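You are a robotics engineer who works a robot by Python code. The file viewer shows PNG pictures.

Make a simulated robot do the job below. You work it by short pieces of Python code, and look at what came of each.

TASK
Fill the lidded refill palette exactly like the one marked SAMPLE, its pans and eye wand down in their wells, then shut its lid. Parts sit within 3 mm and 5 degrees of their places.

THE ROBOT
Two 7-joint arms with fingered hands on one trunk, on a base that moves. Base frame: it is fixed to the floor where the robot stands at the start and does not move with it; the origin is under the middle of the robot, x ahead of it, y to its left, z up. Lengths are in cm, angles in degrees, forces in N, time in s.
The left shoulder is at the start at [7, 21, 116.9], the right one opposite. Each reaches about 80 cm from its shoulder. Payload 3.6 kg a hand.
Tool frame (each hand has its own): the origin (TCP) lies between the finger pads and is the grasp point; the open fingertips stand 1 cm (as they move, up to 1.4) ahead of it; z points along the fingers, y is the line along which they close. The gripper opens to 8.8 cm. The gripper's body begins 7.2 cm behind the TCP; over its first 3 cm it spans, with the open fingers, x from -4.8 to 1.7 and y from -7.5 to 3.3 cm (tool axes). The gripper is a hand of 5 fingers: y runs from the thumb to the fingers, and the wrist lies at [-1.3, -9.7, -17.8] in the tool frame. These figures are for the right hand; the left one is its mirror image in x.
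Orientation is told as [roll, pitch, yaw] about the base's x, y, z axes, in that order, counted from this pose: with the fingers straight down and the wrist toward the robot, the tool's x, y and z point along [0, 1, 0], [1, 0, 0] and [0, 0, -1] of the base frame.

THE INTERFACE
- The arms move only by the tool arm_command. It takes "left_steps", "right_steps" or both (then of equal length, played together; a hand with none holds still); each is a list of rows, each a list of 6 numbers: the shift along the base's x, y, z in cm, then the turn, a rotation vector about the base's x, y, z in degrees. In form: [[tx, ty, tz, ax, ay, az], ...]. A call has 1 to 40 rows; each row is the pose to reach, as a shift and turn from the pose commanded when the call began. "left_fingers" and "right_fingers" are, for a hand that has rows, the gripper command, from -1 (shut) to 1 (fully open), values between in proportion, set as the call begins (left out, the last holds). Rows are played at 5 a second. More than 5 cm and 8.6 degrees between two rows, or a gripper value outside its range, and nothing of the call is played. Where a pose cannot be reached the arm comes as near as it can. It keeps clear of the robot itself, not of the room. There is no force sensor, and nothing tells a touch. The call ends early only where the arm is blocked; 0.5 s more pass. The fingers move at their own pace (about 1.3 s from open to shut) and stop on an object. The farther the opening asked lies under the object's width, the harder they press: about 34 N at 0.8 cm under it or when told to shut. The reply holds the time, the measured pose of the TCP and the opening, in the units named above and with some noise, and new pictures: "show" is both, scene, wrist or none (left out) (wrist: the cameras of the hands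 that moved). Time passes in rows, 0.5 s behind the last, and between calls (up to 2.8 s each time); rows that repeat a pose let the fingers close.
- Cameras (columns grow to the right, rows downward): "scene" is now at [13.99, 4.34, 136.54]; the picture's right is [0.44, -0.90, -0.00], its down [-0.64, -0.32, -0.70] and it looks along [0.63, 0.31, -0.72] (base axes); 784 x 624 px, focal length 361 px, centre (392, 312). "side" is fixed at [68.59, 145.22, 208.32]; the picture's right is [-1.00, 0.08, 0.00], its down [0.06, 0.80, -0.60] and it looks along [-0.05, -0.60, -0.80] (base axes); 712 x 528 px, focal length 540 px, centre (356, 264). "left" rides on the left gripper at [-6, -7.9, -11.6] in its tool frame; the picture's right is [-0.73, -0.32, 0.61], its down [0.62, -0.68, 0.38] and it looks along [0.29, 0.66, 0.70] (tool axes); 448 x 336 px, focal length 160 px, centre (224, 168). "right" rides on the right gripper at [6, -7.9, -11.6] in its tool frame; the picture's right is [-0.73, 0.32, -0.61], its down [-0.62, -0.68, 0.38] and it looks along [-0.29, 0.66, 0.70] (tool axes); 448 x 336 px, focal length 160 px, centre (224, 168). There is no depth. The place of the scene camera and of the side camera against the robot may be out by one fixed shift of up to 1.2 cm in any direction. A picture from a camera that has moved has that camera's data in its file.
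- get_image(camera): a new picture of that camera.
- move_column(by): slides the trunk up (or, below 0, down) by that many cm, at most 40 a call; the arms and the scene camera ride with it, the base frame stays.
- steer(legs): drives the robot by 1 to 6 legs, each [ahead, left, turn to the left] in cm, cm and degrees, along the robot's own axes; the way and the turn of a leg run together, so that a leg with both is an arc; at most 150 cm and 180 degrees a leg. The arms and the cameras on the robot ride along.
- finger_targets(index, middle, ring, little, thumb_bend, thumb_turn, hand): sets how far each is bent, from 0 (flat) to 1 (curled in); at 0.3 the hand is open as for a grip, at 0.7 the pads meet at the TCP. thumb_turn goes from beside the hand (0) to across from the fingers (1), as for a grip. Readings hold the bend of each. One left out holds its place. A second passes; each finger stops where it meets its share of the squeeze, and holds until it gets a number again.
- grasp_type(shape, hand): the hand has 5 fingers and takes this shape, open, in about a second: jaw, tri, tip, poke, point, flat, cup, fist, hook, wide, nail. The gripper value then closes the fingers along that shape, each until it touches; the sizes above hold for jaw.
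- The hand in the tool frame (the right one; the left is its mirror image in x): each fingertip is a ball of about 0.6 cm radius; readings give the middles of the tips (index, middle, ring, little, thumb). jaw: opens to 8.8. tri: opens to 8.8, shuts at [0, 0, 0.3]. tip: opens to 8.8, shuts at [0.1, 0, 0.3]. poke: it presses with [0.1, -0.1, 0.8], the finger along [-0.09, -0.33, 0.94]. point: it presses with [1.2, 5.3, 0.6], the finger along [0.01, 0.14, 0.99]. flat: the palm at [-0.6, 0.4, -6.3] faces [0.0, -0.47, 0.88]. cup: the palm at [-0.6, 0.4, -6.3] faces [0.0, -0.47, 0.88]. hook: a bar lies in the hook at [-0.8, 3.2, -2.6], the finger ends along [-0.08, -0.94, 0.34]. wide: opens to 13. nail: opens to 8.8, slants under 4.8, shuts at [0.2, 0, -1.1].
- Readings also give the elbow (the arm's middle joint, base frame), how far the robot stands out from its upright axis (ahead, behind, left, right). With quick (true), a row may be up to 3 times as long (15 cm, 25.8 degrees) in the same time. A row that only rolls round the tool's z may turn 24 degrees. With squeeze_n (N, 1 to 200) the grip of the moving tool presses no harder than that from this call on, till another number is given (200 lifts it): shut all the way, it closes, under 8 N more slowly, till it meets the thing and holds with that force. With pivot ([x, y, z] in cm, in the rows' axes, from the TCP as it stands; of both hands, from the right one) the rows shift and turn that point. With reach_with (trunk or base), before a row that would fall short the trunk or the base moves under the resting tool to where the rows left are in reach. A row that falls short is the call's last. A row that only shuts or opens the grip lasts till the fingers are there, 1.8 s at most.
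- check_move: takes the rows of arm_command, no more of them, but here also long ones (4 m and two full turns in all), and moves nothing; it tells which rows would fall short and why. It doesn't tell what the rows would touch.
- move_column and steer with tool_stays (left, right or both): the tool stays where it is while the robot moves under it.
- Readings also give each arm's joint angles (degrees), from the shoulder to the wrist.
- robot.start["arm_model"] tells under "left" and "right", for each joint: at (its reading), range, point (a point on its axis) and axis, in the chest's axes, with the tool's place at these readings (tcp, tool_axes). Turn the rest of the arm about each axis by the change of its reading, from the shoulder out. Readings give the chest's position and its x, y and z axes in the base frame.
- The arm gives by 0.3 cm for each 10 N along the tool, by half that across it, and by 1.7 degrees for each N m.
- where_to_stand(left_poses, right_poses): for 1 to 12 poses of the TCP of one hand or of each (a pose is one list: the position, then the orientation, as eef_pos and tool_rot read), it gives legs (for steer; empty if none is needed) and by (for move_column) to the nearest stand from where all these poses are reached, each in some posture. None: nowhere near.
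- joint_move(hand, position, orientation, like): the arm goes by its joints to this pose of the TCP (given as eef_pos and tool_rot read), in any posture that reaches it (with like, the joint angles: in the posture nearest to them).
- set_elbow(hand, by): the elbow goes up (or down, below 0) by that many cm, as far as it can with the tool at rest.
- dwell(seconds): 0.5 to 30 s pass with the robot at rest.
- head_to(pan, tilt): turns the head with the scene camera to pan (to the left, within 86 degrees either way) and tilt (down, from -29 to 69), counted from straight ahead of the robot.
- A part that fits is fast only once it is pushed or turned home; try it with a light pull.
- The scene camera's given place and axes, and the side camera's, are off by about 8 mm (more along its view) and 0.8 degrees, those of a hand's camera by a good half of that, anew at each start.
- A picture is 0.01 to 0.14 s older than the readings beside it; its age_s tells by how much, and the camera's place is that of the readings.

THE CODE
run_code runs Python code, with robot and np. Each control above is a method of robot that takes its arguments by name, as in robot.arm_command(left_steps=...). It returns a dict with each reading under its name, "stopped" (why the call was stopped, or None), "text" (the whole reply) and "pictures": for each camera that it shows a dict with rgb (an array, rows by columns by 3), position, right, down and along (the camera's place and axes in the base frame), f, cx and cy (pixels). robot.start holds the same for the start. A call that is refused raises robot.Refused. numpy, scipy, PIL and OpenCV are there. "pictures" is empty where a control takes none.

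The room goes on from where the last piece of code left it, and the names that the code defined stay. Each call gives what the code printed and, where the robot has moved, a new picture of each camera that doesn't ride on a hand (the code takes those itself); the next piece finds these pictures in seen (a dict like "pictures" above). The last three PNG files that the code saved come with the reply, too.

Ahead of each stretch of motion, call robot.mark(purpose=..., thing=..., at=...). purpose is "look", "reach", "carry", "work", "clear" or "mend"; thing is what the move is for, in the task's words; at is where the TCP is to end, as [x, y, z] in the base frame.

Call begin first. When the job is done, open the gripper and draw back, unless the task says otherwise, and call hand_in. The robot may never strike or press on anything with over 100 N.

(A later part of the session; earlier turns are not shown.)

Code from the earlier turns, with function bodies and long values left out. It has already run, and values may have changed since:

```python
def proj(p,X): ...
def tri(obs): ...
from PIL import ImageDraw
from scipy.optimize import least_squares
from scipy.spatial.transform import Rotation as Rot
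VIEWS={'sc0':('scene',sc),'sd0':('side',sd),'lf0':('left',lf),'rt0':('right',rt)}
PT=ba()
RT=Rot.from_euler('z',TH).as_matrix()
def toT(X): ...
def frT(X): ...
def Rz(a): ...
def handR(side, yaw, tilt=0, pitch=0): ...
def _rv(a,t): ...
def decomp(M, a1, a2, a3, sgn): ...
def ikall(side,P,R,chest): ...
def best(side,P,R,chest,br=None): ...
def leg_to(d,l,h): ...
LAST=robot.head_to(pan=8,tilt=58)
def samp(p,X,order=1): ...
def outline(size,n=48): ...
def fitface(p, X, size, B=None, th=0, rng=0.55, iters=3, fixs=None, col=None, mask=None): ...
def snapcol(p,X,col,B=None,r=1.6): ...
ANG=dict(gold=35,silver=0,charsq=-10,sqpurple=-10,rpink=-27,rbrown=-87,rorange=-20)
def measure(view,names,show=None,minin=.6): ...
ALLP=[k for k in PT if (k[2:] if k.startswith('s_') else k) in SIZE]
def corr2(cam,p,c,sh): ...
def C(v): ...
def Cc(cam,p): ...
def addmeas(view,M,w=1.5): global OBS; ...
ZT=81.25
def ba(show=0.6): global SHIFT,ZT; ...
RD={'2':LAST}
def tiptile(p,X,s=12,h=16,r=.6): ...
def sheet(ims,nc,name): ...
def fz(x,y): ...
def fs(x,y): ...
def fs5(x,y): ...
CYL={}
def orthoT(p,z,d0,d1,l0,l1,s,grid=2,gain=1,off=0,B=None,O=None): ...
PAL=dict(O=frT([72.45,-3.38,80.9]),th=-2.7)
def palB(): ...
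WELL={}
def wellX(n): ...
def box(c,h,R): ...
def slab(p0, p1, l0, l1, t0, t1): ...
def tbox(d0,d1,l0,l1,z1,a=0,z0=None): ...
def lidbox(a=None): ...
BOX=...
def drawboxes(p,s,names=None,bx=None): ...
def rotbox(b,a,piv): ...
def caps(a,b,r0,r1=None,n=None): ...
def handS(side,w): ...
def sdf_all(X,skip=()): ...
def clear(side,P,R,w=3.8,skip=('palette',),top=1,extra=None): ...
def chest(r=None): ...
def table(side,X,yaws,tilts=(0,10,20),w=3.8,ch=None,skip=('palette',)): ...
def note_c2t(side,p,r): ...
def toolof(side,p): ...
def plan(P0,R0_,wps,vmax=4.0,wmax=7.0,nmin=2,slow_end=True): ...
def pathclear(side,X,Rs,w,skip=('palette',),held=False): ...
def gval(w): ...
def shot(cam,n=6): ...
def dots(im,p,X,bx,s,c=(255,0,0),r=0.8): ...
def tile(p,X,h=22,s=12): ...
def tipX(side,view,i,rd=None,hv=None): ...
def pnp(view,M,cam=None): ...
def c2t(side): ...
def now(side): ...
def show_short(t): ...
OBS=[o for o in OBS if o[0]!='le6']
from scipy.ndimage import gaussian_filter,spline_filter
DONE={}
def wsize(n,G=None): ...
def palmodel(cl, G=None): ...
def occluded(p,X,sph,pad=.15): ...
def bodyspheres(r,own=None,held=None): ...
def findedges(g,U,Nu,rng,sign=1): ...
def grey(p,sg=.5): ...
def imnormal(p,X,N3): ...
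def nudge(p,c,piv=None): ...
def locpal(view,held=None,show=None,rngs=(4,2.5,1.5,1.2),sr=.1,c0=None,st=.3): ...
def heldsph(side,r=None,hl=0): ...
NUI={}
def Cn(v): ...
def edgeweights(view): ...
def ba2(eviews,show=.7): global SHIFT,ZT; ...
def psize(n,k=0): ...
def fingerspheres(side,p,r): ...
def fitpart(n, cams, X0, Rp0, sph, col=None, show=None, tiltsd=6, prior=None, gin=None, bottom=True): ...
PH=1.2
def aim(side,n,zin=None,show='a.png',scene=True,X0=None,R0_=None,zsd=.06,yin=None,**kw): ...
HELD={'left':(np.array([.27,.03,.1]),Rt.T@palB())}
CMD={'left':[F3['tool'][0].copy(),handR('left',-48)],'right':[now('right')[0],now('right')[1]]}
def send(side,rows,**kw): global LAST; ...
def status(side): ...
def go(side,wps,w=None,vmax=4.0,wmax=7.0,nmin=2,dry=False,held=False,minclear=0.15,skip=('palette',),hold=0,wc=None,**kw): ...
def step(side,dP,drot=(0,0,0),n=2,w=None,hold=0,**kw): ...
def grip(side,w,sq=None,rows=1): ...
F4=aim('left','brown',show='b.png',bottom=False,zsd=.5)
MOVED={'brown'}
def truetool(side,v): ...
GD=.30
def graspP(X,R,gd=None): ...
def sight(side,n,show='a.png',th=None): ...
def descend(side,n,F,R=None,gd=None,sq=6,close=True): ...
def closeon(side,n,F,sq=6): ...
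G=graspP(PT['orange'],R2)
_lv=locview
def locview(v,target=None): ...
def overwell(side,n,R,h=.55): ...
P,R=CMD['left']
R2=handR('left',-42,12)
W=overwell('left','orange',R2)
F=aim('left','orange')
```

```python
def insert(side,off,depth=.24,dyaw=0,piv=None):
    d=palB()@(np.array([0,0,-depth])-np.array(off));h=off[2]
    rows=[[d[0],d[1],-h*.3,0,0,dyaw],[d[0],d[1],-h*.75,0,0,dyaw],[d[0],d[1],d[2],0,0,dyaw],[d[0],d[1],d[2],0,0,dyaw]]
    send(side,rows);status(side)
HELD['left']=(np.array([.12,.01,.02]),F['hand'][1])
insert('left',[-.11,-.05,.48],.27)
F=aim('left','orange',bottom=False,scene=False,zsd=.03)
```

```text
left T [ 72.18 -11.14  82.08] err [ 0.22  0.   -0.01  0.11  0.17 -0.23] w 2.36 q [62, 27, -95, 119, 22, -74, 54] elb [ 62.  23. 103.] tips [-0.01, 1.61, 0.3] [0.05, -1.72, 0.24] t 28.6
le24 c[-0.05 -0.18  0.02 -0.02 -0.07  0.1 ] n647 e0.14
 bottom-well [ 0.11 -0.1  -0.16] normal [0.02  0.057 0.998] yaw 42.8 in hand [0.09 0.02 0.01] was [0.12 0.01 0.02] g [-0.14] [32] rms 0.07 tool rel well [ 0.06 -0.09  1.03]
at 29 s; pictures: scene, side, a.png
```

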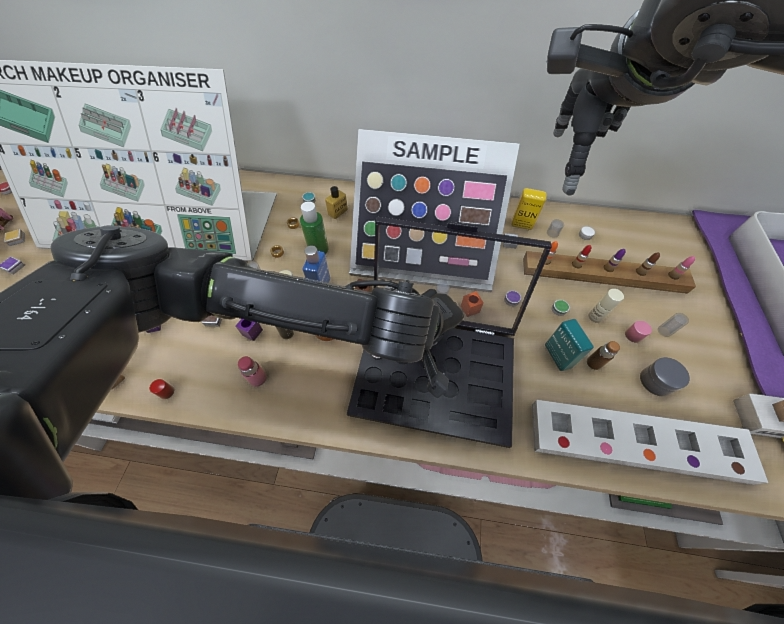

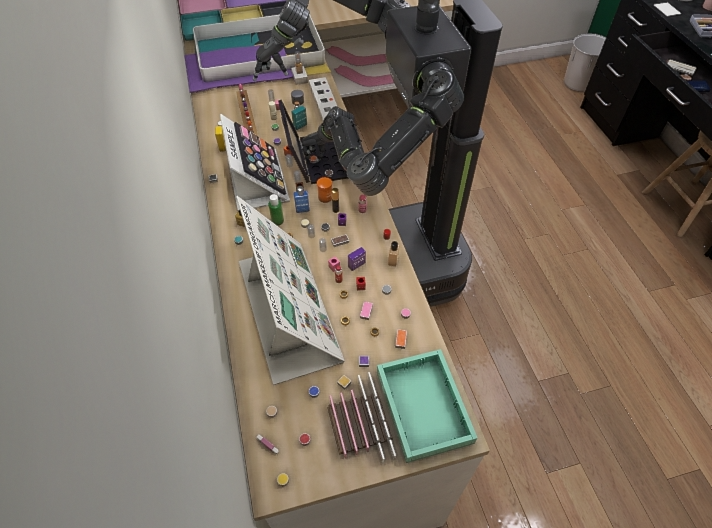

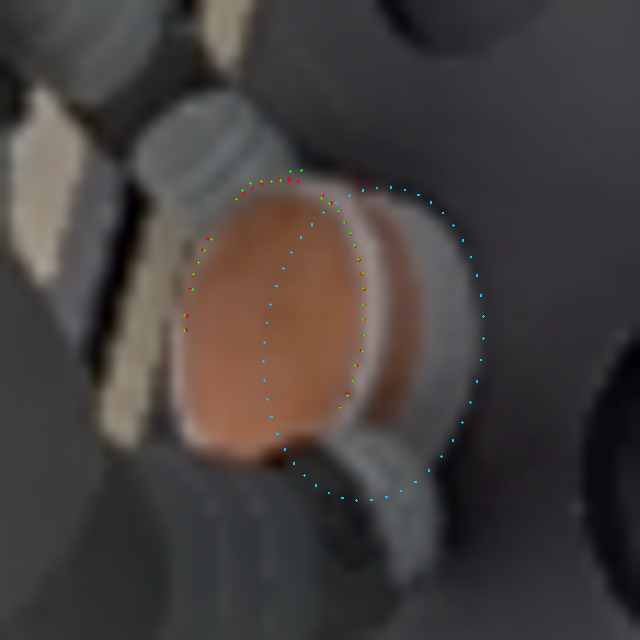

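```python
def fitpart(n,cams,X0,Rp0,sph,col=None,show=None,tiltsd=6,prior=None,gin=None,bottom=True,rngs=(3.0,2,1.3,1.0),well=True):
    Q,N=outline(psize(n),60);Q3=np.c_[Q,np.zeros(len(Q))];N3=np.c_[N,np.zeros(len(N))];rnd=np.isscalar(psize(n));nc=len(cams)
    light=n in('white','silver');g0=(-.02 if light else -.16) if gin is None else gin
    chroma=n not in('white','silver','charsq','brown','rbrown','cream','tan')
    if n=='cream' and gin is None: g0=-.03
    x=np.r_[np.zeros(6),[g0]*nc]
    def model(x,i):
        R=Rp0@Rot.from_rotvec(np.radians(x[3:6])).as_matrix();X=X0+x[:3]
        return X+(Q3+N3*x[6+i])@R.T,X+(Q3-[0,0,PH])@R.T,N3@R.T,X,R
    for rng in rngs:
        obs=[]
        for i,p in enumerate(cams):
            T,Bt,Nw,X,R=model(x,i);sc_=p['f']/np.linalg.norm(X-p['position'])/10
            inner=X+(Q3*.45)@R.T;vi=~occluded(p,inner,sph,.1)
            c=np.nanmedian(samp(p,inner[vi] if vi.sum()>5 else inner),0) if col is None else col[i]
            if chroma:
                I=p['rgb'].astype(float);m=I.mean(-1,keepdims=True);cc=(c-c.mean())/(c.mean()+10)
                D=(np.linalg.norm((I-m)/(m+10)-cc,axis=-1)/np.linalg.norm(cc)*80).clip(0,75)
            else: D=np.linalg.norm(p['rgb']-c,axis=-1).clip(0,110)
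            D=spline_filter(gaussian_filter(D,.4))
            U,nn=imnormal(p,T,Nw);e,s=findedges(D,U,nn,max(1,rng*min(1,sc_)))
            ok=~occluded(p,T,sph,.05)&(s>5);obs.append((i,0,ok,U+nn*e[:,None],nn,np.minimum(1,s/12)))
            if bottom:
                U,nn=imnormal(p,Bt,Nw);e,s=findedges(grey(p),U,nn,max(1,rng*min(1,sc_)),-1);vd=Bt-p['position'];vd/=np.linalg.norm(vd,axis=1)[:,None]
                ok=~occluded(p,Bt,sph,.05)&(s>4)&((vd*Nw).sum(1)<-.12);obs.append((i,1,ok,U+nn*e[:,None],nn,np.minimum(1,s/10)))
        def f(x):
            r=[(((proj(cams[i],model(x,i)[k][ok])-U[ok])*nn[ok]).sum(1)*w[ok])/.25 for i,k,ok,U,nn,w in obs]
            pr=[x[3:5]/tiltsd*2,[x[5]/(.1 if rnd else 10)],(x[6:]-g0)/.03,x[:3]/1.0]
            if prior is not None: pr.append(prior(X0+x[:3]))
            pr=np.concatenate(pr);return np.concatenate(r+[pr/3]*9)
        s_=least_squares(f,x,loss='cauchy',f_scale=1.5 if rng<2.5 else 3,x_scale=np.r_[[.1]*3,[2]*3,[.1]*nc]);x=s_.x
    T,Bt,Nw,X,R=model(x,0);no=sum(int(o[2].sum()) for o in obs)
    if show:
        ims=[]
        for i,p in enumerate(cams):
            h=int(p['f']/np.linalg.norm(X-p['position'])*(2.6 if rnd else 3.6));s=520/(2*h);q=dict(p);q['rgb']=(255*(p['rgb']/255.)**.7);im,bx=tile(q,X-[0,0,.6],h,s)
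            for j,k,ok,U,nn,w in obs:
                if j==i:
                    dots(im,p,model(x,i)[k][ok],bx,s,(255,0,0),1.2);D=ImageDraw.Draw(im)
                    for a,b in (U[ok]-bx[:2])*s: D.ellipse([a-1,b-1,a+1,b+1],fill=(0,255,0))
            if well and n in WELL: dots(im,p,wellX(n)+outline(wsize(n))[0]@palB()[:,:2].T,bx,s,(0,200,255),.8)
            ims.append(im)
        sheet(ims,len(ims),show)
    return dict(X=X,R=R,bot=X-R[:,2]*PH,tilt=np.degrees(np.arccos(min(1,R[2,2]))),g=x[6:].round(2),n=[int(o[2].sum()) for o in obs],rms=float(np.median(np.abs(s_.fun[:no])))*.25 if no else 9)
def seated(side,n,show='b.png'):
    v=shot(side,8);pl,c,ne,e=locpal(v,heldsph(side,hl=1.2 if n[0]=='r' and n!='red' else 0));NUI[v]=c
    sph=fingerspheres(side,pl,LAST)
    F=fitpart(n,[pl],wellX(n)+[0,0,.83],palB(),sph,show=show,bottom=False,prior=lambda X:(X-wellX(n))[:2]/.02)
    Rl=palB().T@F['R'];print(v,'seated? top-well',((F['X']-wellX(n))@palB()).round(2),'normal',Rl[:,2].round(3),'yaw',round(np.degrees(np.arctan2(Rl[1,0],Rl[0,0])),1),F['g'],F['n'],round(F['rms'],2))
    return F
robot.mark(purpose='clear',thing='orange round pan',at=CMD['left'][0].round(1).tolist())
grip('left',3.6)
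F=seated('left','orange')
p=Cn('le17');F1=fitpart('brown',[p],wellX('brown')+[0,0,.83],palB(),fingerspheres('left',p,RD['le17']),bottom=False,prior=lambda X:(X-wellX('brown'))[:2]/.02);print('brown',((F1['X']-wellX('brown'))@palB()).round(2),F1['R'][:,2].round(3))
```

```text
left T [ 72.18 -11.1   82.07] err [ 0.22  0.05 -0.02  0.01  0.11 -0.2 ] w 3.78 q [62, 27, -95, 119, 22, -73, 54] elb [ 62.  23. 103.] tips [-0.04, 2.62, 0.38] [-0.01, -2.23, 0.16] t 30.2
le25 seated? top-well [-0.    0.08  0.8 ] normal [0.012 0.    1.   ] yaw -0.0 [-0.17] [45] 0.06
brown [-0.   -0.02  0.75] [-0.023  0.001  1.   ]
at 30 s; pictures: scene, side, b.png
```

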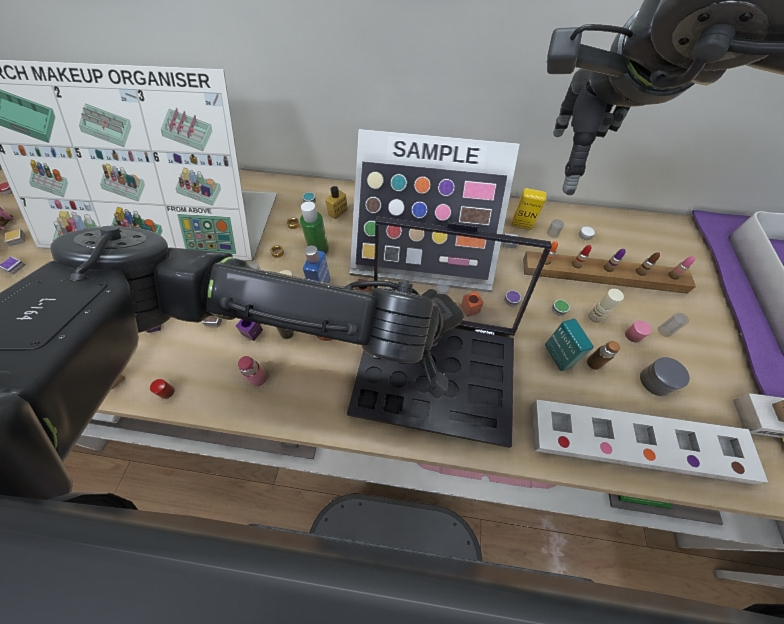

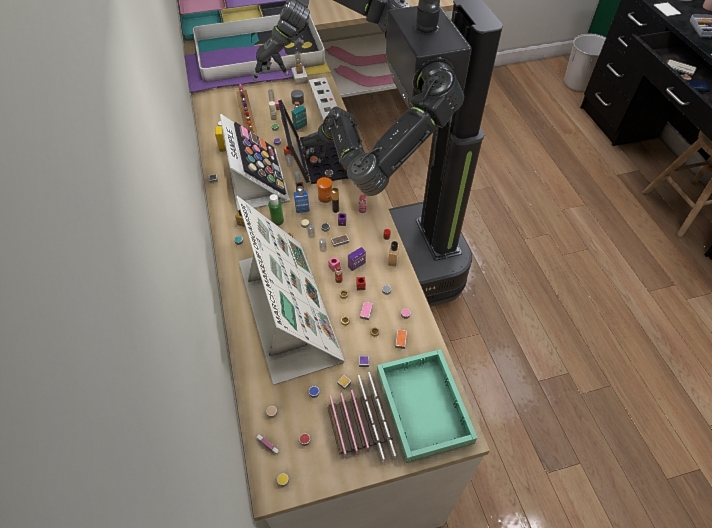

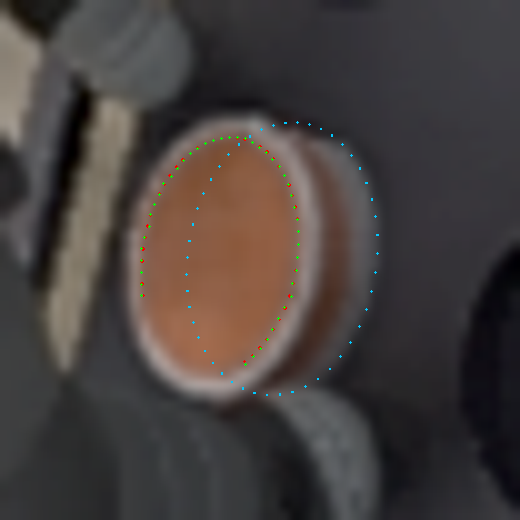

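```python
DONE['orange']=F['X']
def setlid(a=None):
    c,h,R=lidbox(a)
    BOX.pop('lid',None)
    BOX['lidglass']=(c+R@[0,0,-.42],np.array([8.6,11.8,.1]),R)
    for k,(o,hh) in dict(L=([0,11.6,0],[8.6,.25,.5]),R=([0,-11.5,0],[8.6,.25,.5]),T=([8.4,0,0],[.25,11.8,.5]),B=([-8.4,0,0],[.25,11.8,.5])).items(): BOX['lid'+k]=(c+R@o,np.array(hh),R)
    BOX['lidtab']=(c+R@[9,0,-.3],np.array([.5,2.2,.3]),R)
setlid()
print(toT(BOX['lidglass'][0]),toT(BOX['lidL'][0]))
def addpan(n):
    if np.isscalar(psize(n)): CYL['w_'+n]=(*toT(wellX(n))[:2],PAL['O'][2]+.8,1.3)
    else: BOX['w_'+n]=box(wellX(n),[*psize(n),.8],palB())
addpan('brown');addpan('orange')
Y=range(-60,16,10)
table('left',PT['cream']-[0,0,.3],Y,(0,5,10));print('place');table('left',wellX('cream')+[0,0,.7],Y,(0,5,10),3.4)
for n in('rbrown','rpink','rorange','pink'): print(n,toT(PT[n]).round(1),[(v,round(measure(v,[n])[n]['th'],1)) for v in('sc0','sc2','sd0','lf2') if n in measure(v,[n])])
for n in('rbrown','rpink','rorange'):
    print(n,'place');table('left',wellX(n)+[0,0,.7],[-93,-3],(0,10,20),5.5)
```

```text
[ 78.03121024 -13.07887863  89.36704717] [78.20968204 -1.47315886 89.47575117]
  t 0 -60:0.8cap2/th[46] -50:1.1cap2/th[47] -40:1.4cap2/th[43] -30:1.5cap2/cu[40] -20:1.0cap2/cu[37] -10:0.5cap2/cu[34] 0:0.3cap2/cu[33] 10:0.1cap2/cu[26]
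  t 5 -60:0.6bluebo/in[48] -50:0.8bluebo/pa[43] -40:1.0bluebo/pa[40] -30:1.3bluebo/pa[37] -20:1.2cap2/cu[35] -10:0.9cap2/cu[33] 0:0.7cap2/cu[28] 10:0.6cap2/cu[21]
  t 10 -60:0.2bluebo/in[44] -50:0.3bluebo/in[40] -40:0.4bluebo/pa[37] -30:0.6bluebo/pa[34] -20:0.9bluebo/pa[33] -10:1.0bluebo/pa[30] 0:1.0bluebo/pa[23] 10:0.9bluebo/pa[18]
place
  t 0 -60:0.0lidgla/cu[26] -50:-0.3lidL/cu[23] -40:-0.3lidL/cu[21] -30:0.1w_brow/th[20] -20:-0.2w_brow/th[19] -10:-0.4w_brow/th[16] 0:-0.4w_brow/th[12] 10:-0.3w_brow/th[9]
  t 5 -60:0.4lidgla/cu[23] -50:0.1lidL/cu[21] -40:0.0lidL/cu[20] -30:0.1w_brow/th[19] -20:-0.2w_brow/th[16] -10:-0.4w_brow/th[12] 0:-0.4w_brow/th[9] 10:-0.3w_brow/th[9]
  t 10 -60:0.8lidgla/cu[21] -50:0.5lidL/cu[20] -40:0.4lidL/cu[19] -30:0.1w_brow/th[18] -20:-0.2w_brow/th[13] -10:-0.4w_brow/th[10] 0:-0.4w_brow/th[9] 10:-0.3w_brow/th[8]
rbrown [72.2 25.7 81.3] [('sc0', np.float64(-84.2)), ('sc2', np.float64(-84.9)), ('sd0', np.float64(-83.8)), ('lf2', np.float64(-85.0))]
rpink [71.4 52.  81.3] [('sc0', np.float64(-29.3)), ('sc2', np.float64(-29.0)), ('sd0', np.float64(-29.1)), ('lf2', np.float64(-29.2))]
rorange [65.  63.2 81.3] [('sc0', np.float64(-24.3)), ('sd0', np.float64(-24.1))]
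pink [61.2 55.9 81.3] [('sc0', np.float64(0.0)), ('sc2', np.float64(0.0)), ('sd0', np.float64(0.0))]
rbrown place
  t 0 -93:3.6tray/in[40] -3:3.1lidB/in[9]
  t 10 -93:3.5tray/in[35] -3:3.1lidB/in[4]
  t 20 -93:3.4tray/in[30] -3:3.1lidB/in[-1]
rpink place
  t 0 -93:0.3lidgla/cu[39] -3:-0.5lidB/in[12]
  t 10 -93:1.2lidgla/cu[40] -3:-0.5lidB/in[7]
  t 20 -93:2.1lidgla/cu[37] -3:-0.5lidB/in[1]
rorange place
  t 0 -93:2.7tray/in[34] -3:6.0tray/th[5]
  t 10 -93:2.7tray/in[28] -3:5.7tray/th[0]
  t 20 -93:2.7tray/in[24] -3:5.2tray/th[-1]
at 30 s; pictures: none, as the robot has not moved
```

```python
robot.mark(purpose='reach',thing='cream round pan',at=PT['cream'].round(1).tolist())
P,R=CMD['left'];R2=handR('left',-30,7);G=graspP(PT['cream'],R2)
wps=[(P+[0,0,2.5],R),(frT([70.5,-5,89]),handR('left',-40,10)),(frT([72,5,92.5]),handR('left',-36,8)),(G+frT([-1,0,11]),R2),(G+[0,0,6],R2),(G+[0,0,2.4],R2)]
go('left',wps,w=3.7,minclear=-.2)
F=sight('left','cream')
```

```text
rows 13 clear ((0.49, 'w_orange', 'index'), '0/50') 
left T [80.79 16.   83.32] err [-0.15  0.05 -0.41  0.02  0.18  0.04] w 3.7 q [71, 67, -96, 111, 49, -39, 30] elb [ 51.  38. 111.] tips [-0.07, 2.53, 0.31] [-0.02, -2.5, 0.23] t 33.3
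le26 c [ 0.07 -0.02  0.04  0.01 -0.   -0.03] lm 5 | part T [80.99 16.03 81.3 ] moved [0.04 0.04 0.  ] yaw -0.0 [-0.] [52] 0.1 | tool-cmd [-0.13  0.02 -0.38]
at 33 s; pictures: scene, side, a.png
```

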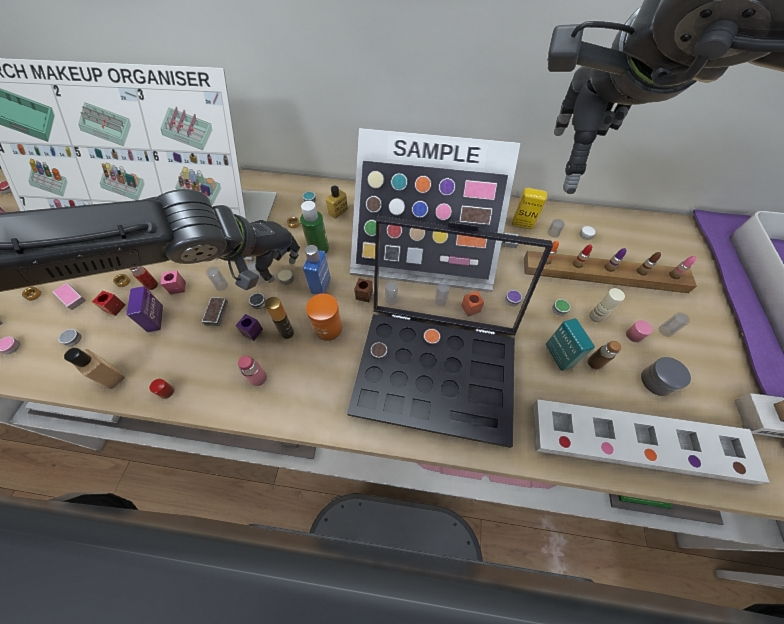

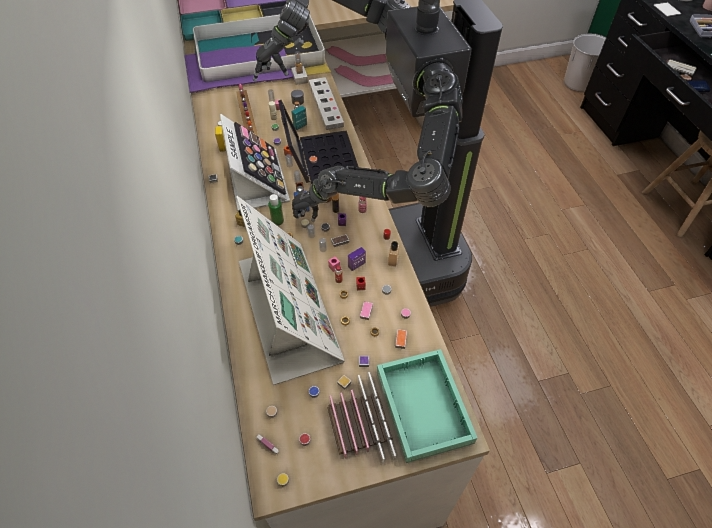

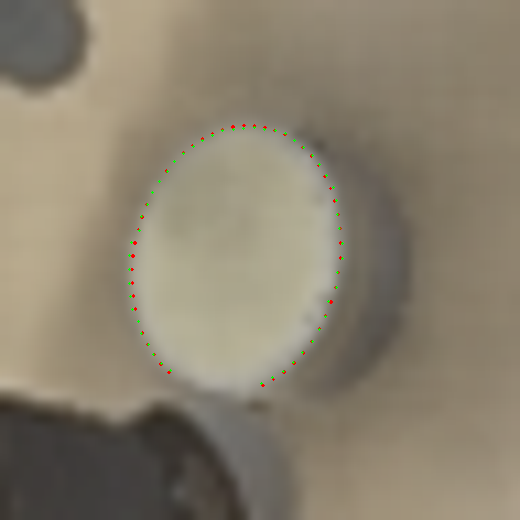

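```python
import inspect
_fp=fitpart
def fitpart(n,cams,X0,Rp0,sph,prior=None,**kw):
    global PH
    if n not in('cream','white','silver'): return _fp(n,cams,X0,Rp0,sph,prior=prior,**kw)
    zo=np.array([0,0,.06]);PH-=.06   # on pale pans the rim, a little under the cake, is what shows
    try: F=_fp(n,cams,X0-zo,Rp0,sph,prior=None if prior is None else (lambda X:prior(X+zo)),**kw)
    finally: PH+=.06
    F['X']=F['X']+F['R']@zo;return F
F=sight('left','cream',show=None)
descend('left','cream',F)
```

```text
le27 c [ 0.07 -0.02  0.04  0.01 -0.   -0.03] lm 5 | part T [81.04 16.04 81.3 ] moved [0.09 0.06 0.  ] yaw -0.0 [0.] [51] 0.1 | tool-cmd [-0.13  0.02 -0.38]
rows 3 clear ((1.14, 'bluebottle', 'palm'), '22/50') 
left T [81.13 16.05 81.3 ] err [ 0.02  0.07 -0.28  0.04  0.21  0.08] w 3.7 q [68, 65, -97, 108, 46, -37, 32] elb [ 52.  38. 111.] tips [-0.07, 2.53, 0.31] [-0.02, -2.5, 0.23] t 34.4
left T [81.13 16.06 81.33] err [ 0.01  0.07 -0.26  0.04  0.2   0.09] w 1.84 q [68, 65, -97, 108, 46, -37, 32] elb [ 52.  38. 111.] tips [0.02, 1.65, 0.4] [-0.05, -1.78, 0.26] t 36.0
le28 c [ 0.06 -0.26 -0.   -0.   -0.01 -0.01] lm 3 in hand [-0.08 -0.07  0.02] tilt 3.2 [-0.06] [34] 0.11 tool-cmd [ 0.01 -0.07 -0.27]
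at 36 s; pictures: scene, side, b.png
```

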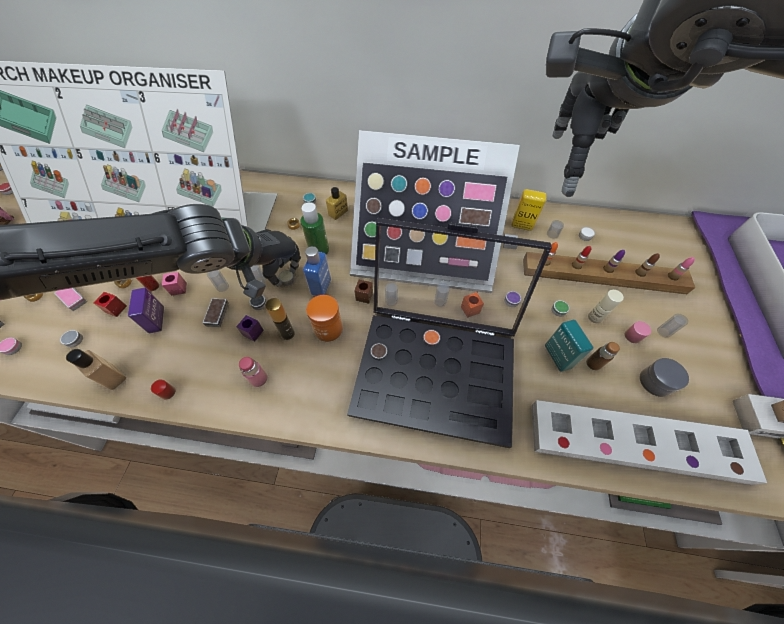

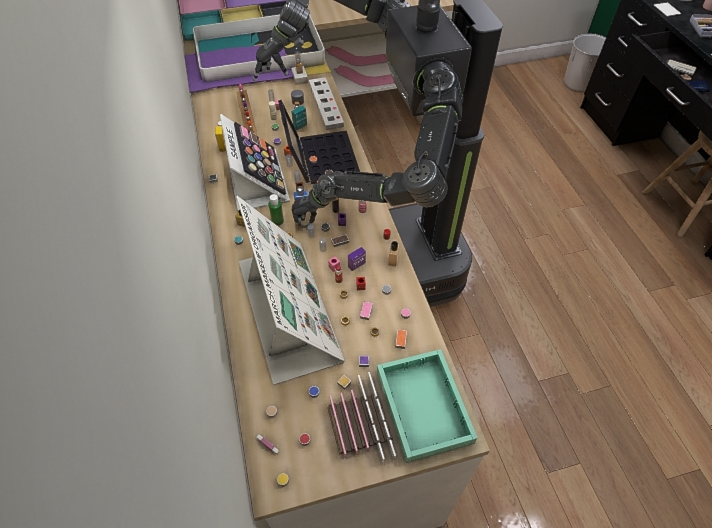

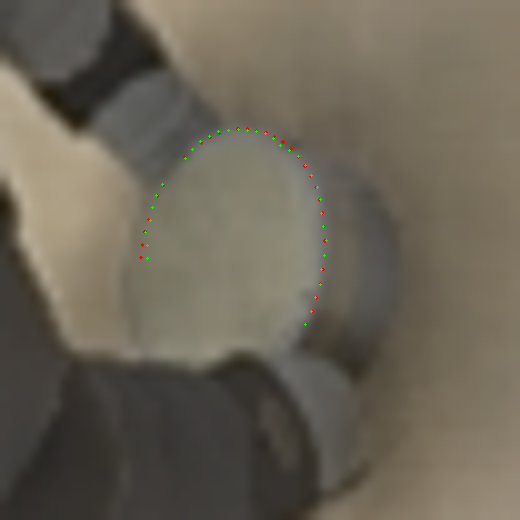

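```python
robot.mark(purpose='carry',thing='cream round pan',at=(wellX('cream')+[0,0,.9]).round(1).tolist())
P,R=CMD['left'];R2=handR('left',-56,7);HELD['left']=(HELD['left'][0],R.T@RT);W=overwell('left','cream',R2,.6)
go('left',[(P+[0,0,5],R),(P+frT([-2.5,0,11]),R),(frT([70.5,4,92]),handR('left',-48,7)),(W+frT([-1.5,0,6]),R2),(W+[0,0,2.2],R2),(W,R2)],held=True,vmax=3.5,hold=1)
F=aim('left','cream')
```

```text
rows 15 clear ((0.63, 'lidL', 'curled'), '49/50') 
left T [72.61 -3.33 82.82] err [ 0.1   0.07 -0.06  0.03  0.03  0.23] w 1.92 q [69, 47, -99, 123, 37, -49, 34] elb [ 59.  31. 108.] tips [-0.01, 1.61, 0.27] [0.01, -1.66, 0.31] t 39.3
le29 c[-0.13 -0.08 -0.12 -0.01 -0.01  0.11] n775 e0.13 | sc30 c[-0.02  0.02 -0.08] n935 e0.15
 bottom-well [0.01 0.03 0.57] normal [-0.074 -0.097  0.993] yaw -22.9 in hand [-0.17 -0.03 -0.07] was [-0.08 -0.07  0.02] g [-0.03 -0.01] [27, 16, 32, 19] rms 0.15 tool rel well [0.09 0.   1.71]
at 39 s; pictures: scene, side, a.png
```

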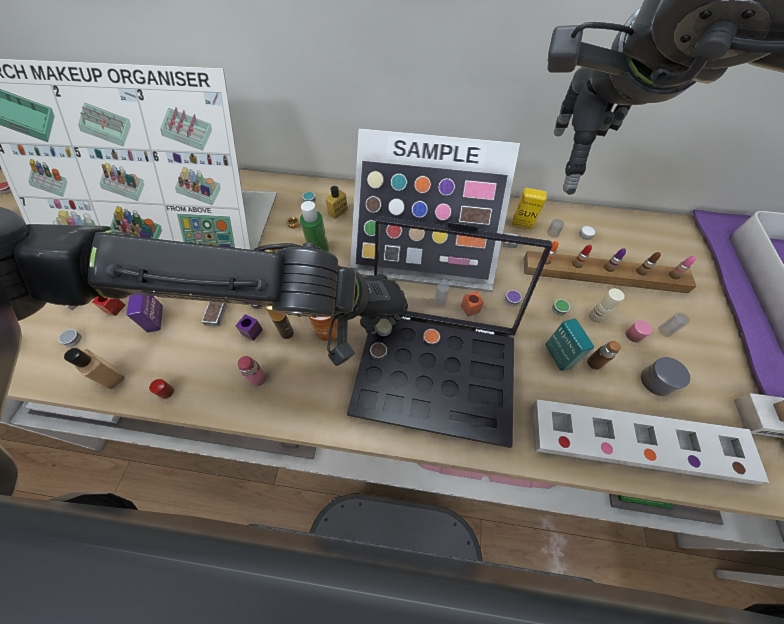

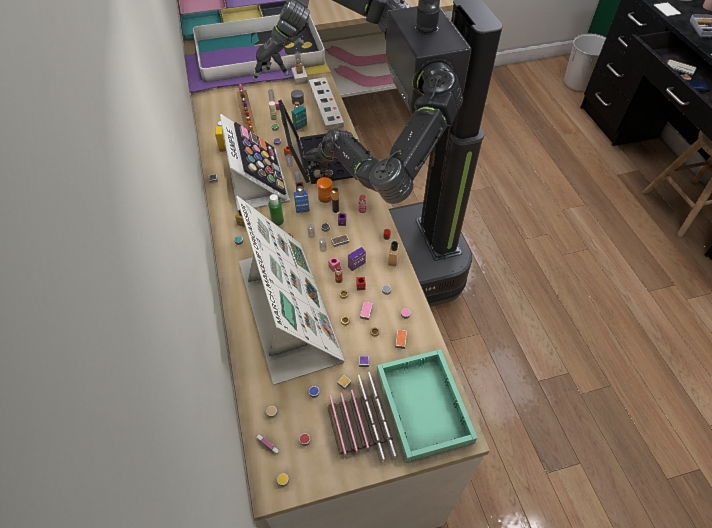

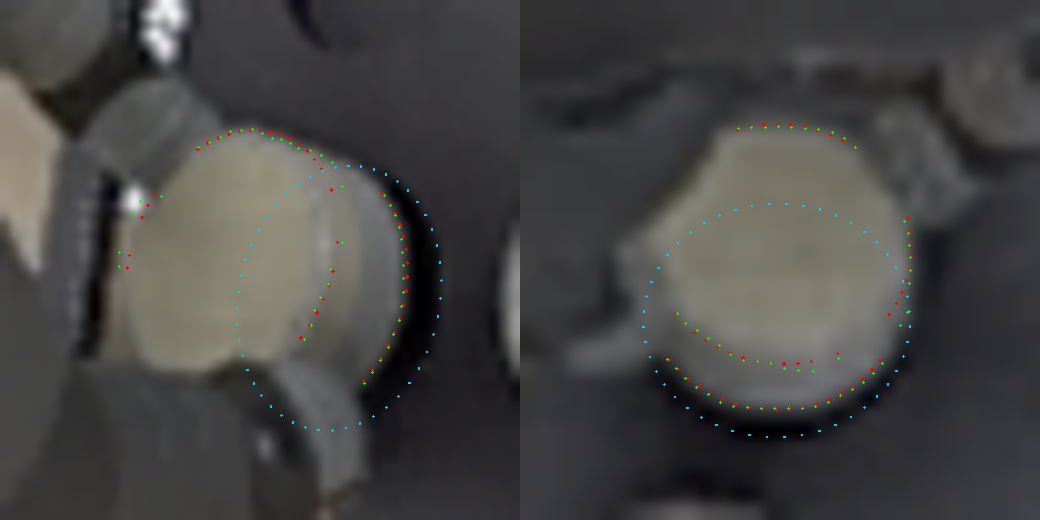

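```python
src=inspect.getsource(_fp) if False else None
MODE={}
def fitpart(n,cams,X0,Rp0,sph,prior=None,**kw):
    global PH
    m=MODE.get(n)
    if m=='chroma': 
        WELL['_c']=WELL[n];F=_fp('_c',cams,X0,Rp0,sph,prior=prior,**kw);WELL.pop('_c');return F
    if n not in('cream','white','silver'): return _fp(n,cams,X0,Rp0,sph,prior=prior,**kw)
    zo=np.array([0,0,.06]);PH-=.06
    try: F=_fp(n,cams,X0-zo,Rp0,sph,prior=None if prior is None else (lambda X:prior(X+zo)),**kw)
    finally: PH+=.06
    F['X']=F['X']+F['R']@zo;return F
MODE['cream']='chroma'
F=aim('left','cream',tiltsd=4)
F=aim('left','cream',tiltsd=4,yin=0,show=None)
```

```text
le31 c[-0.13 -0.08 -0.12 -0.01 -0.01  0.11] n776 e0.13 | sc32 c[-0.02  0.02 -0.08] n935 e0.16
 bottom-well [-0.03 -0.02  0.55] normal [0.008 0.024 1.   ] yaw -22.8 in hand [-0.07 -0.06 -0.05] was [-0.08 -0.07  0.02] g [-0.12 -0.17] [36, 19, 43, 23] rms 0.15 tool rel well [0.08 0.   1.71]
le33 c[-0.13 -0.08 -0.12 -0.01 -0.01  0.11] n776 e0.13 | sc34 c[-0.02  0.02 -0.08] n938 e0.16
 bottom-well [-0.01 -0.03  0.53] normal [0.017 0.026 1.   ] yaw -22.8 in hand [-0.06 -0.05 -0.02] was [-0.08 -0.07  0.02] g [-0.12 -0.17] [35, 19, 41, 23] rms 0.16 tool rel well [0.09 0.   1.71]
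at 39 s; pictures: a.png
```

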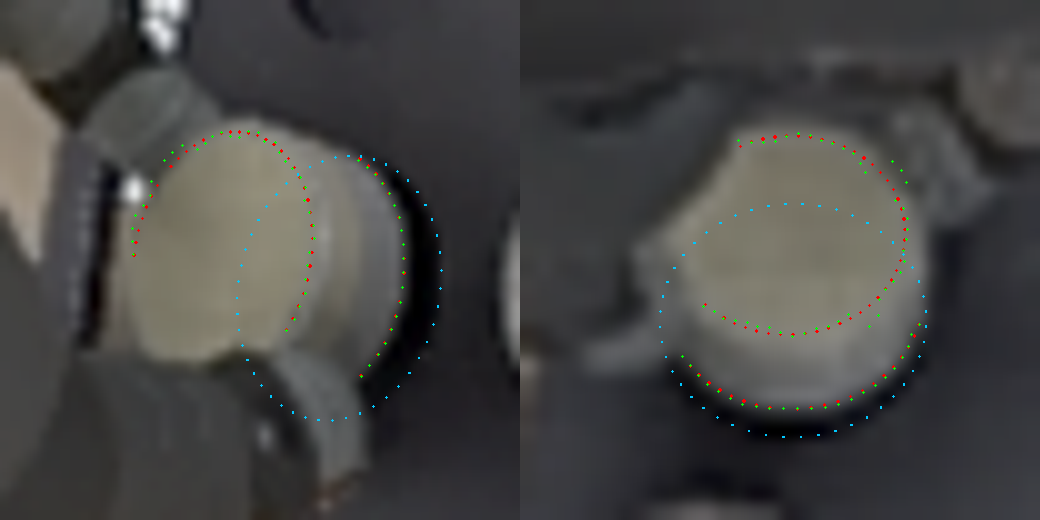

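```python
HELD['left']=F['hand']
insert('left',[-.02,-.02,.54],.24)
F=aim('left','cream',bottom=False,zsd=.04,tiltsd=4)
```

```text
left T [72.57 -3.41 82.14] err [ 0.04 -0.03  0.04  0.04  0.02  0.24] w 1.92 q [68, 46, -99, 123, 36, -48, 35] elb [ 59.  31. 108.] tips [-0.01, 1.61, 0.27] [0.05, -1.79, 0.27] t 40.4
le35 c[-0.07 -0.15  0.02 -0.04 -0.03  0.1 ] n726 e0.14 | sc36 c[-0.02  0.01 -0.08] n909 e0.16
 bottom-well [-0.02 -0.15 -0.15] normal [0.026 0.037 0.999] yaw -22.8 in hand [-0.07 -0.06 -0.01] was [-0.06 -0.05 -0.02] g [-0.16 -0.17] [36, 41] rms 0.2 tool rel well [ 0.1  -0.11  1.04]
at 40 s; pictures: scene, side, a.png
```

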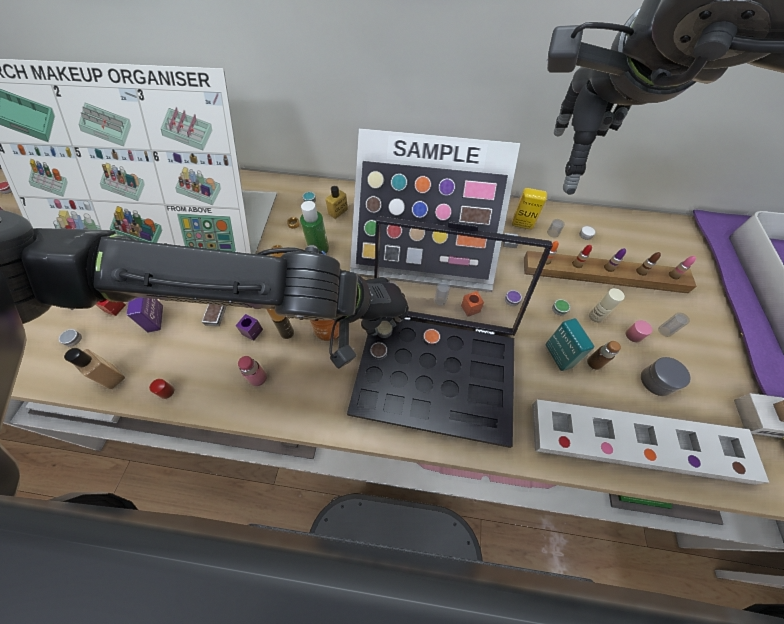

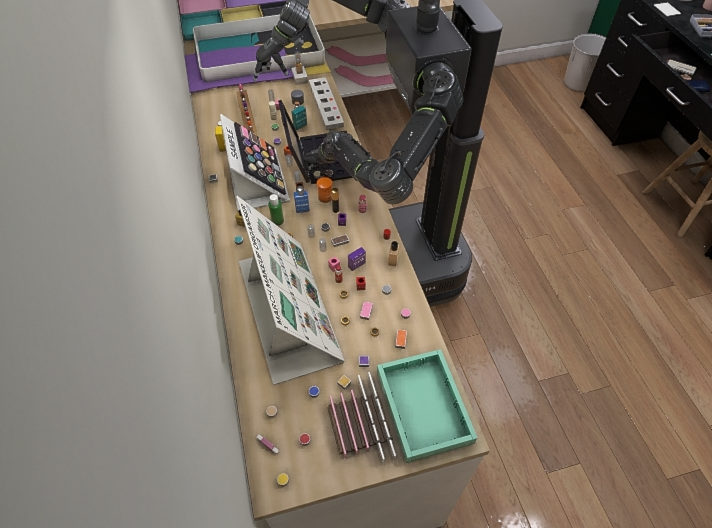

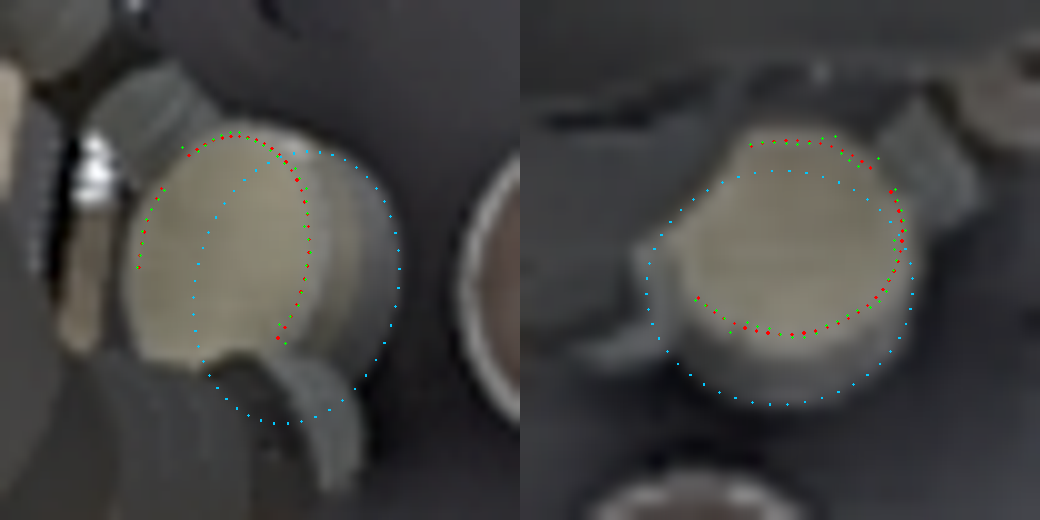

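```python
step('left',palB()@[0,.1,-.03],n=1)
HELD['left']=F['hand'];F=aim('left','cream',bottom=False,zsd=.04,tiltsd=4,show=None)
robot.mark(purpose='clear',thing='cream round pan',at=CMD['left'][0].round(1).tolist())
grip('left',3.6)
F=seated('left','cream')
```

```text
left T [72.59 -3.39 82.13] err [ 0.06 -0.1   0.06  0.05  0.05  0.19] w 1.92 q [68, 46, -99, 122, 36, -48, 34] elb [ 59.  31. 108.] tips [-0.01, 1.61, 0.27] [0.05, -1.79, 0.27] t 41.0
le37 c[-0.07 -0.16  0.02 -0.01 -0.05  0.11] n721 e0.16 | sc38 c[-0.02  0.01 -0.08] n907 e0.15
 bottom-well [ 0.04 -0.1  -0.2 ] normal [0.031 0.026 0.999] yaw -22.9 in hand [-0.03 -0.04  0.05] was [-0.07 -0.06 -0.01] g [-0.13 -0.16] [34, 40] rms 0.19 tool rel well [ 0.12 -0.08  1.05]
left T [72.69 -3.29 82.06] err [ 0.16 -0.01 -0.01 -0.01 -0.    0.24] w 3.71 q [68, 47, -99, 122, 36, -48, 34] elb [ 59.  32. 108.] tips [-0.01, 2.43, 0.24] [0.03, -2.43, 0.24] t 42.6
le39 seated? top-well [-0.01 -0.03  0.88] normal [ 0.017 -0.023  1.   ] yaw 0.0 [-0.15] [52] 0.12
at 43 s; pictures: scene, side, b.png
```

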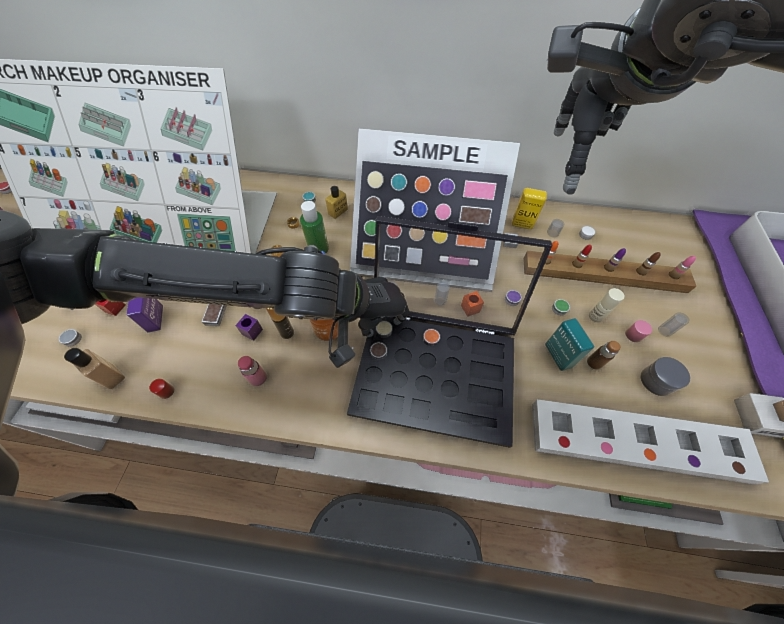

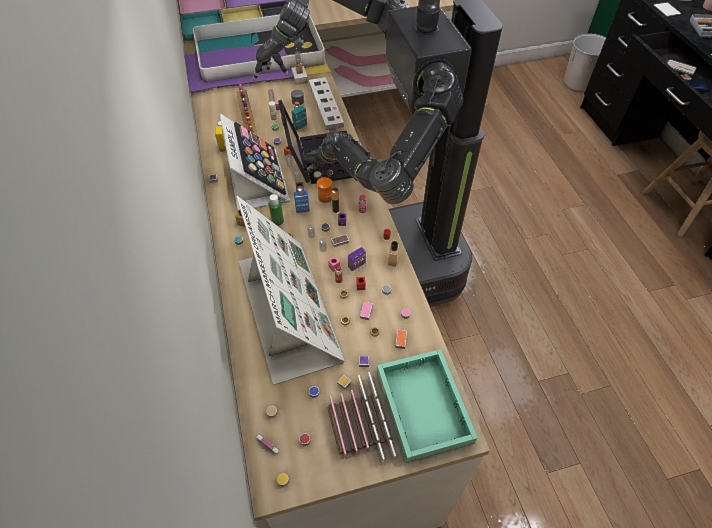

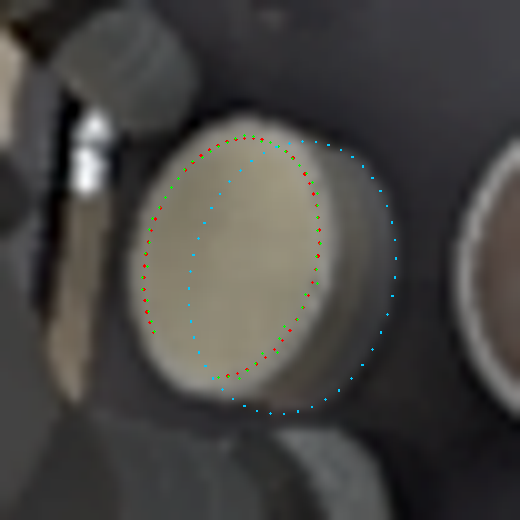

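```python
DONE['cream']=F['X'];addpan('cream')
ANG.update(rbrown=-84.7,rpink=-29.1,rorange=-24.2)
X,e=tri([(Cn('lf2'),772/3,680/3),(Cn('sc2'),428/2,545/2),(Cn('sd0'),*fs5(563,200))]);print(toT(X),e)
robot.mark(purpose='reach',thing='brown oblong pan',at=PT['rbrown'].round(1).tolist())
P,R=CMD['left'];R2=handR('left',5.3,4);G=graspP(PT['rbrown'],R2)
wps=[(P+frT([-.2,0,2.5]),R),(P+frT([-2.5,1,8.5]),handR('left',-50,7)),(frT([70,11,92]),handR('left',-22,5)),(G+[0,0,8],R2),(G+[0,0,2.4],R2)]
print(clear('left',G,R2,5.8,top=3))
go('left',wps,w=3.7,dry=True);go('left',wps[1:],w=5.8,dry=True)
```

```text
[77.70594422 26.82506004 84.20206912] [0.08670379529498988, 0.08209031149506302, 0.021180109269512037]
[(0.63, 'cap1', 'index'), (3.44, 'purplebox', 'curled'), (3.9, 'pinkblock', 'curled')]
rows 14 clear ((0.33, 'lidL', 'curled'), '0/50') 
rows 14 clear ((0.26, 'lidB', 'index'), '0/50')
at 43 s; pictures: scene, side
```

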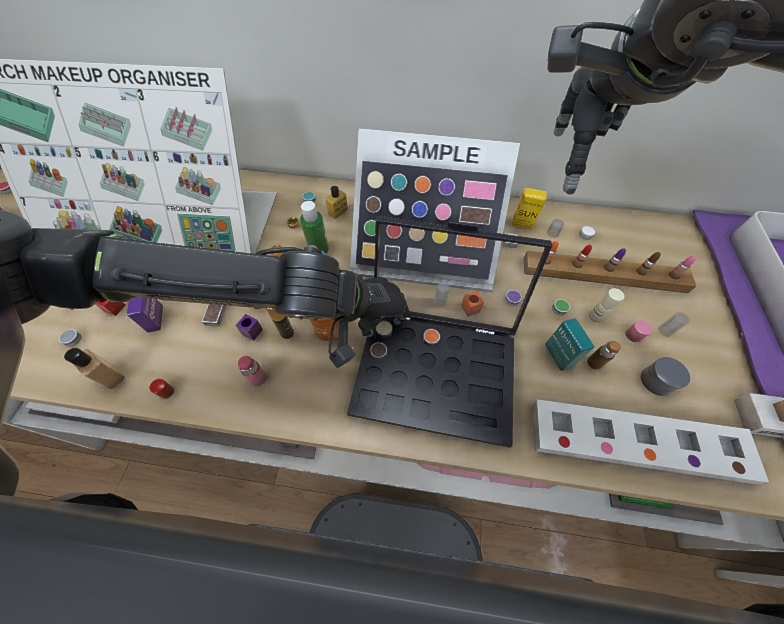

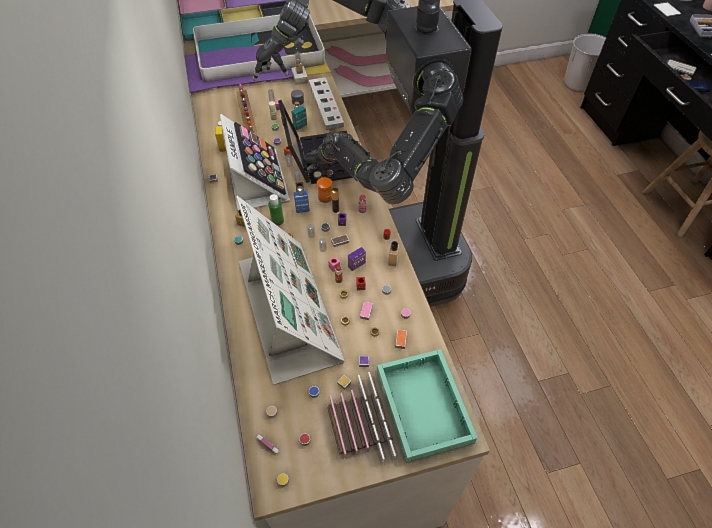

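```python
go('left',wps,w=5.9,minclear=.1)
F=sight('left','rbrown')
```

```text
rows 14 clear ((0.23, 'lidB', 'index'), '0/50') 
left T [72.03 25.68 83.7 ] err [-0.13 -0.02 -0.03 -0.15  0.04 -0.06] w 6.09 q [60, 86, -92, 126, 28, -50, 71] elb [ 42.  42. 115.] tips [0.05, 3.47, 0.3] [0.03, -3.61, 0.32] t 46.1
le40 c [ 0.01 -0.04 -0.   -0.02  0.04  0.04] lm 3 | part T [72.15 25.75 81.3 ] moved [-0.01  0.03  0.  ] yaw -84.8 [-0.18] [63] 0.08 | tool-cmd [-0.12 -0.04 -0.06]
at 46 s; pictures: scene, side, a.png
```

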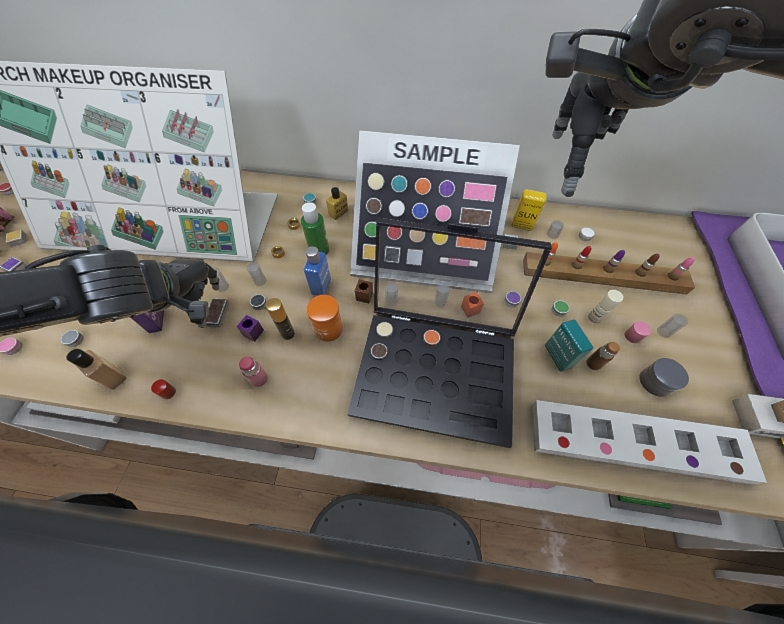

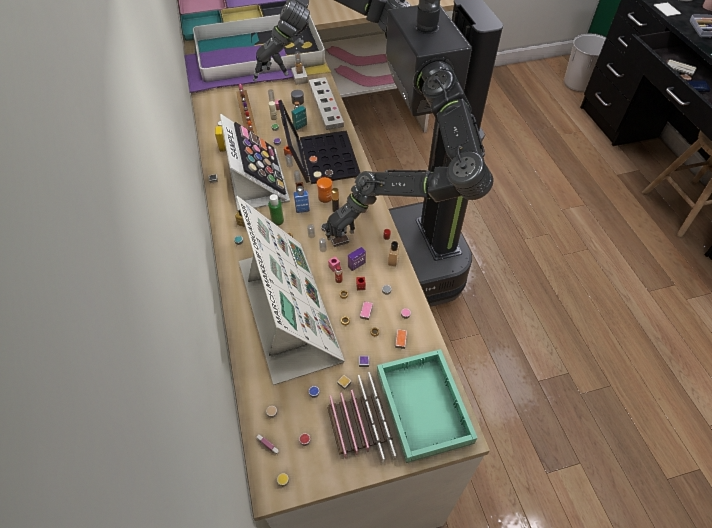

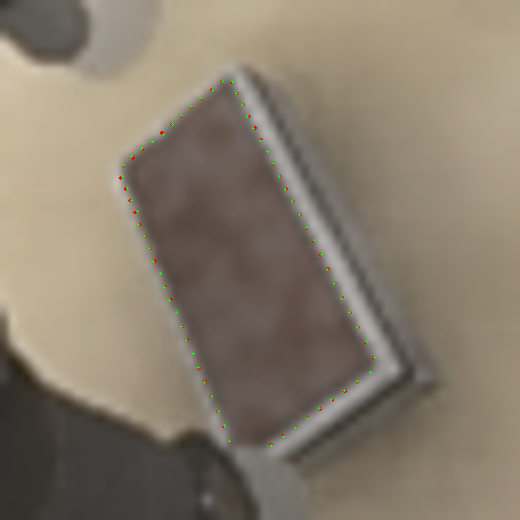

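```python
descend('left','rbrown',F,gd=.27)
print(HELD['left'][1].round(3))
```

```text
rows 4 clear ((0.39, 'cap1', 'index'), '36/50') 
left T [72.31 25.79 81.19] err [ 0.07  0.03 -0.21 -0.1   0.12  0.02] w 6.09 q [58, 83, -93, 123, 24, -48, 74] elb [ 43.  41. 114.] tips [0.05, 3.47, 0.3] [0.03, -3.61, 0.32] t 47.5
left T [72.31 25.79 81.19] err [ 0.07  0.03 -0.21 -0.11  0.13  0.01] w 4.47 q [58, 83, -93, 123, 24, -48, 74] elb [ 43.  41. 114.] tips [0.14, 2.69, 0.29] [-0.05, -3.04, 0.28] t 49.1
le41 c [ 0.03 -0.03  0.13 -0.   -0.01 -0.  ] lm 1 in hand [ 0.06 -0.09 -0.08] tilt 1.4 [-0.17] [42] 0.08 tool-cmd [ 0.11 -0.01 -0.18]
[[-0.999  0.002  0.044]
 [ 0.002  1.    -0.006]
 [-0.044 -0.006 -0.999]]
at 49 s; pictures: scene, side, b.png
```

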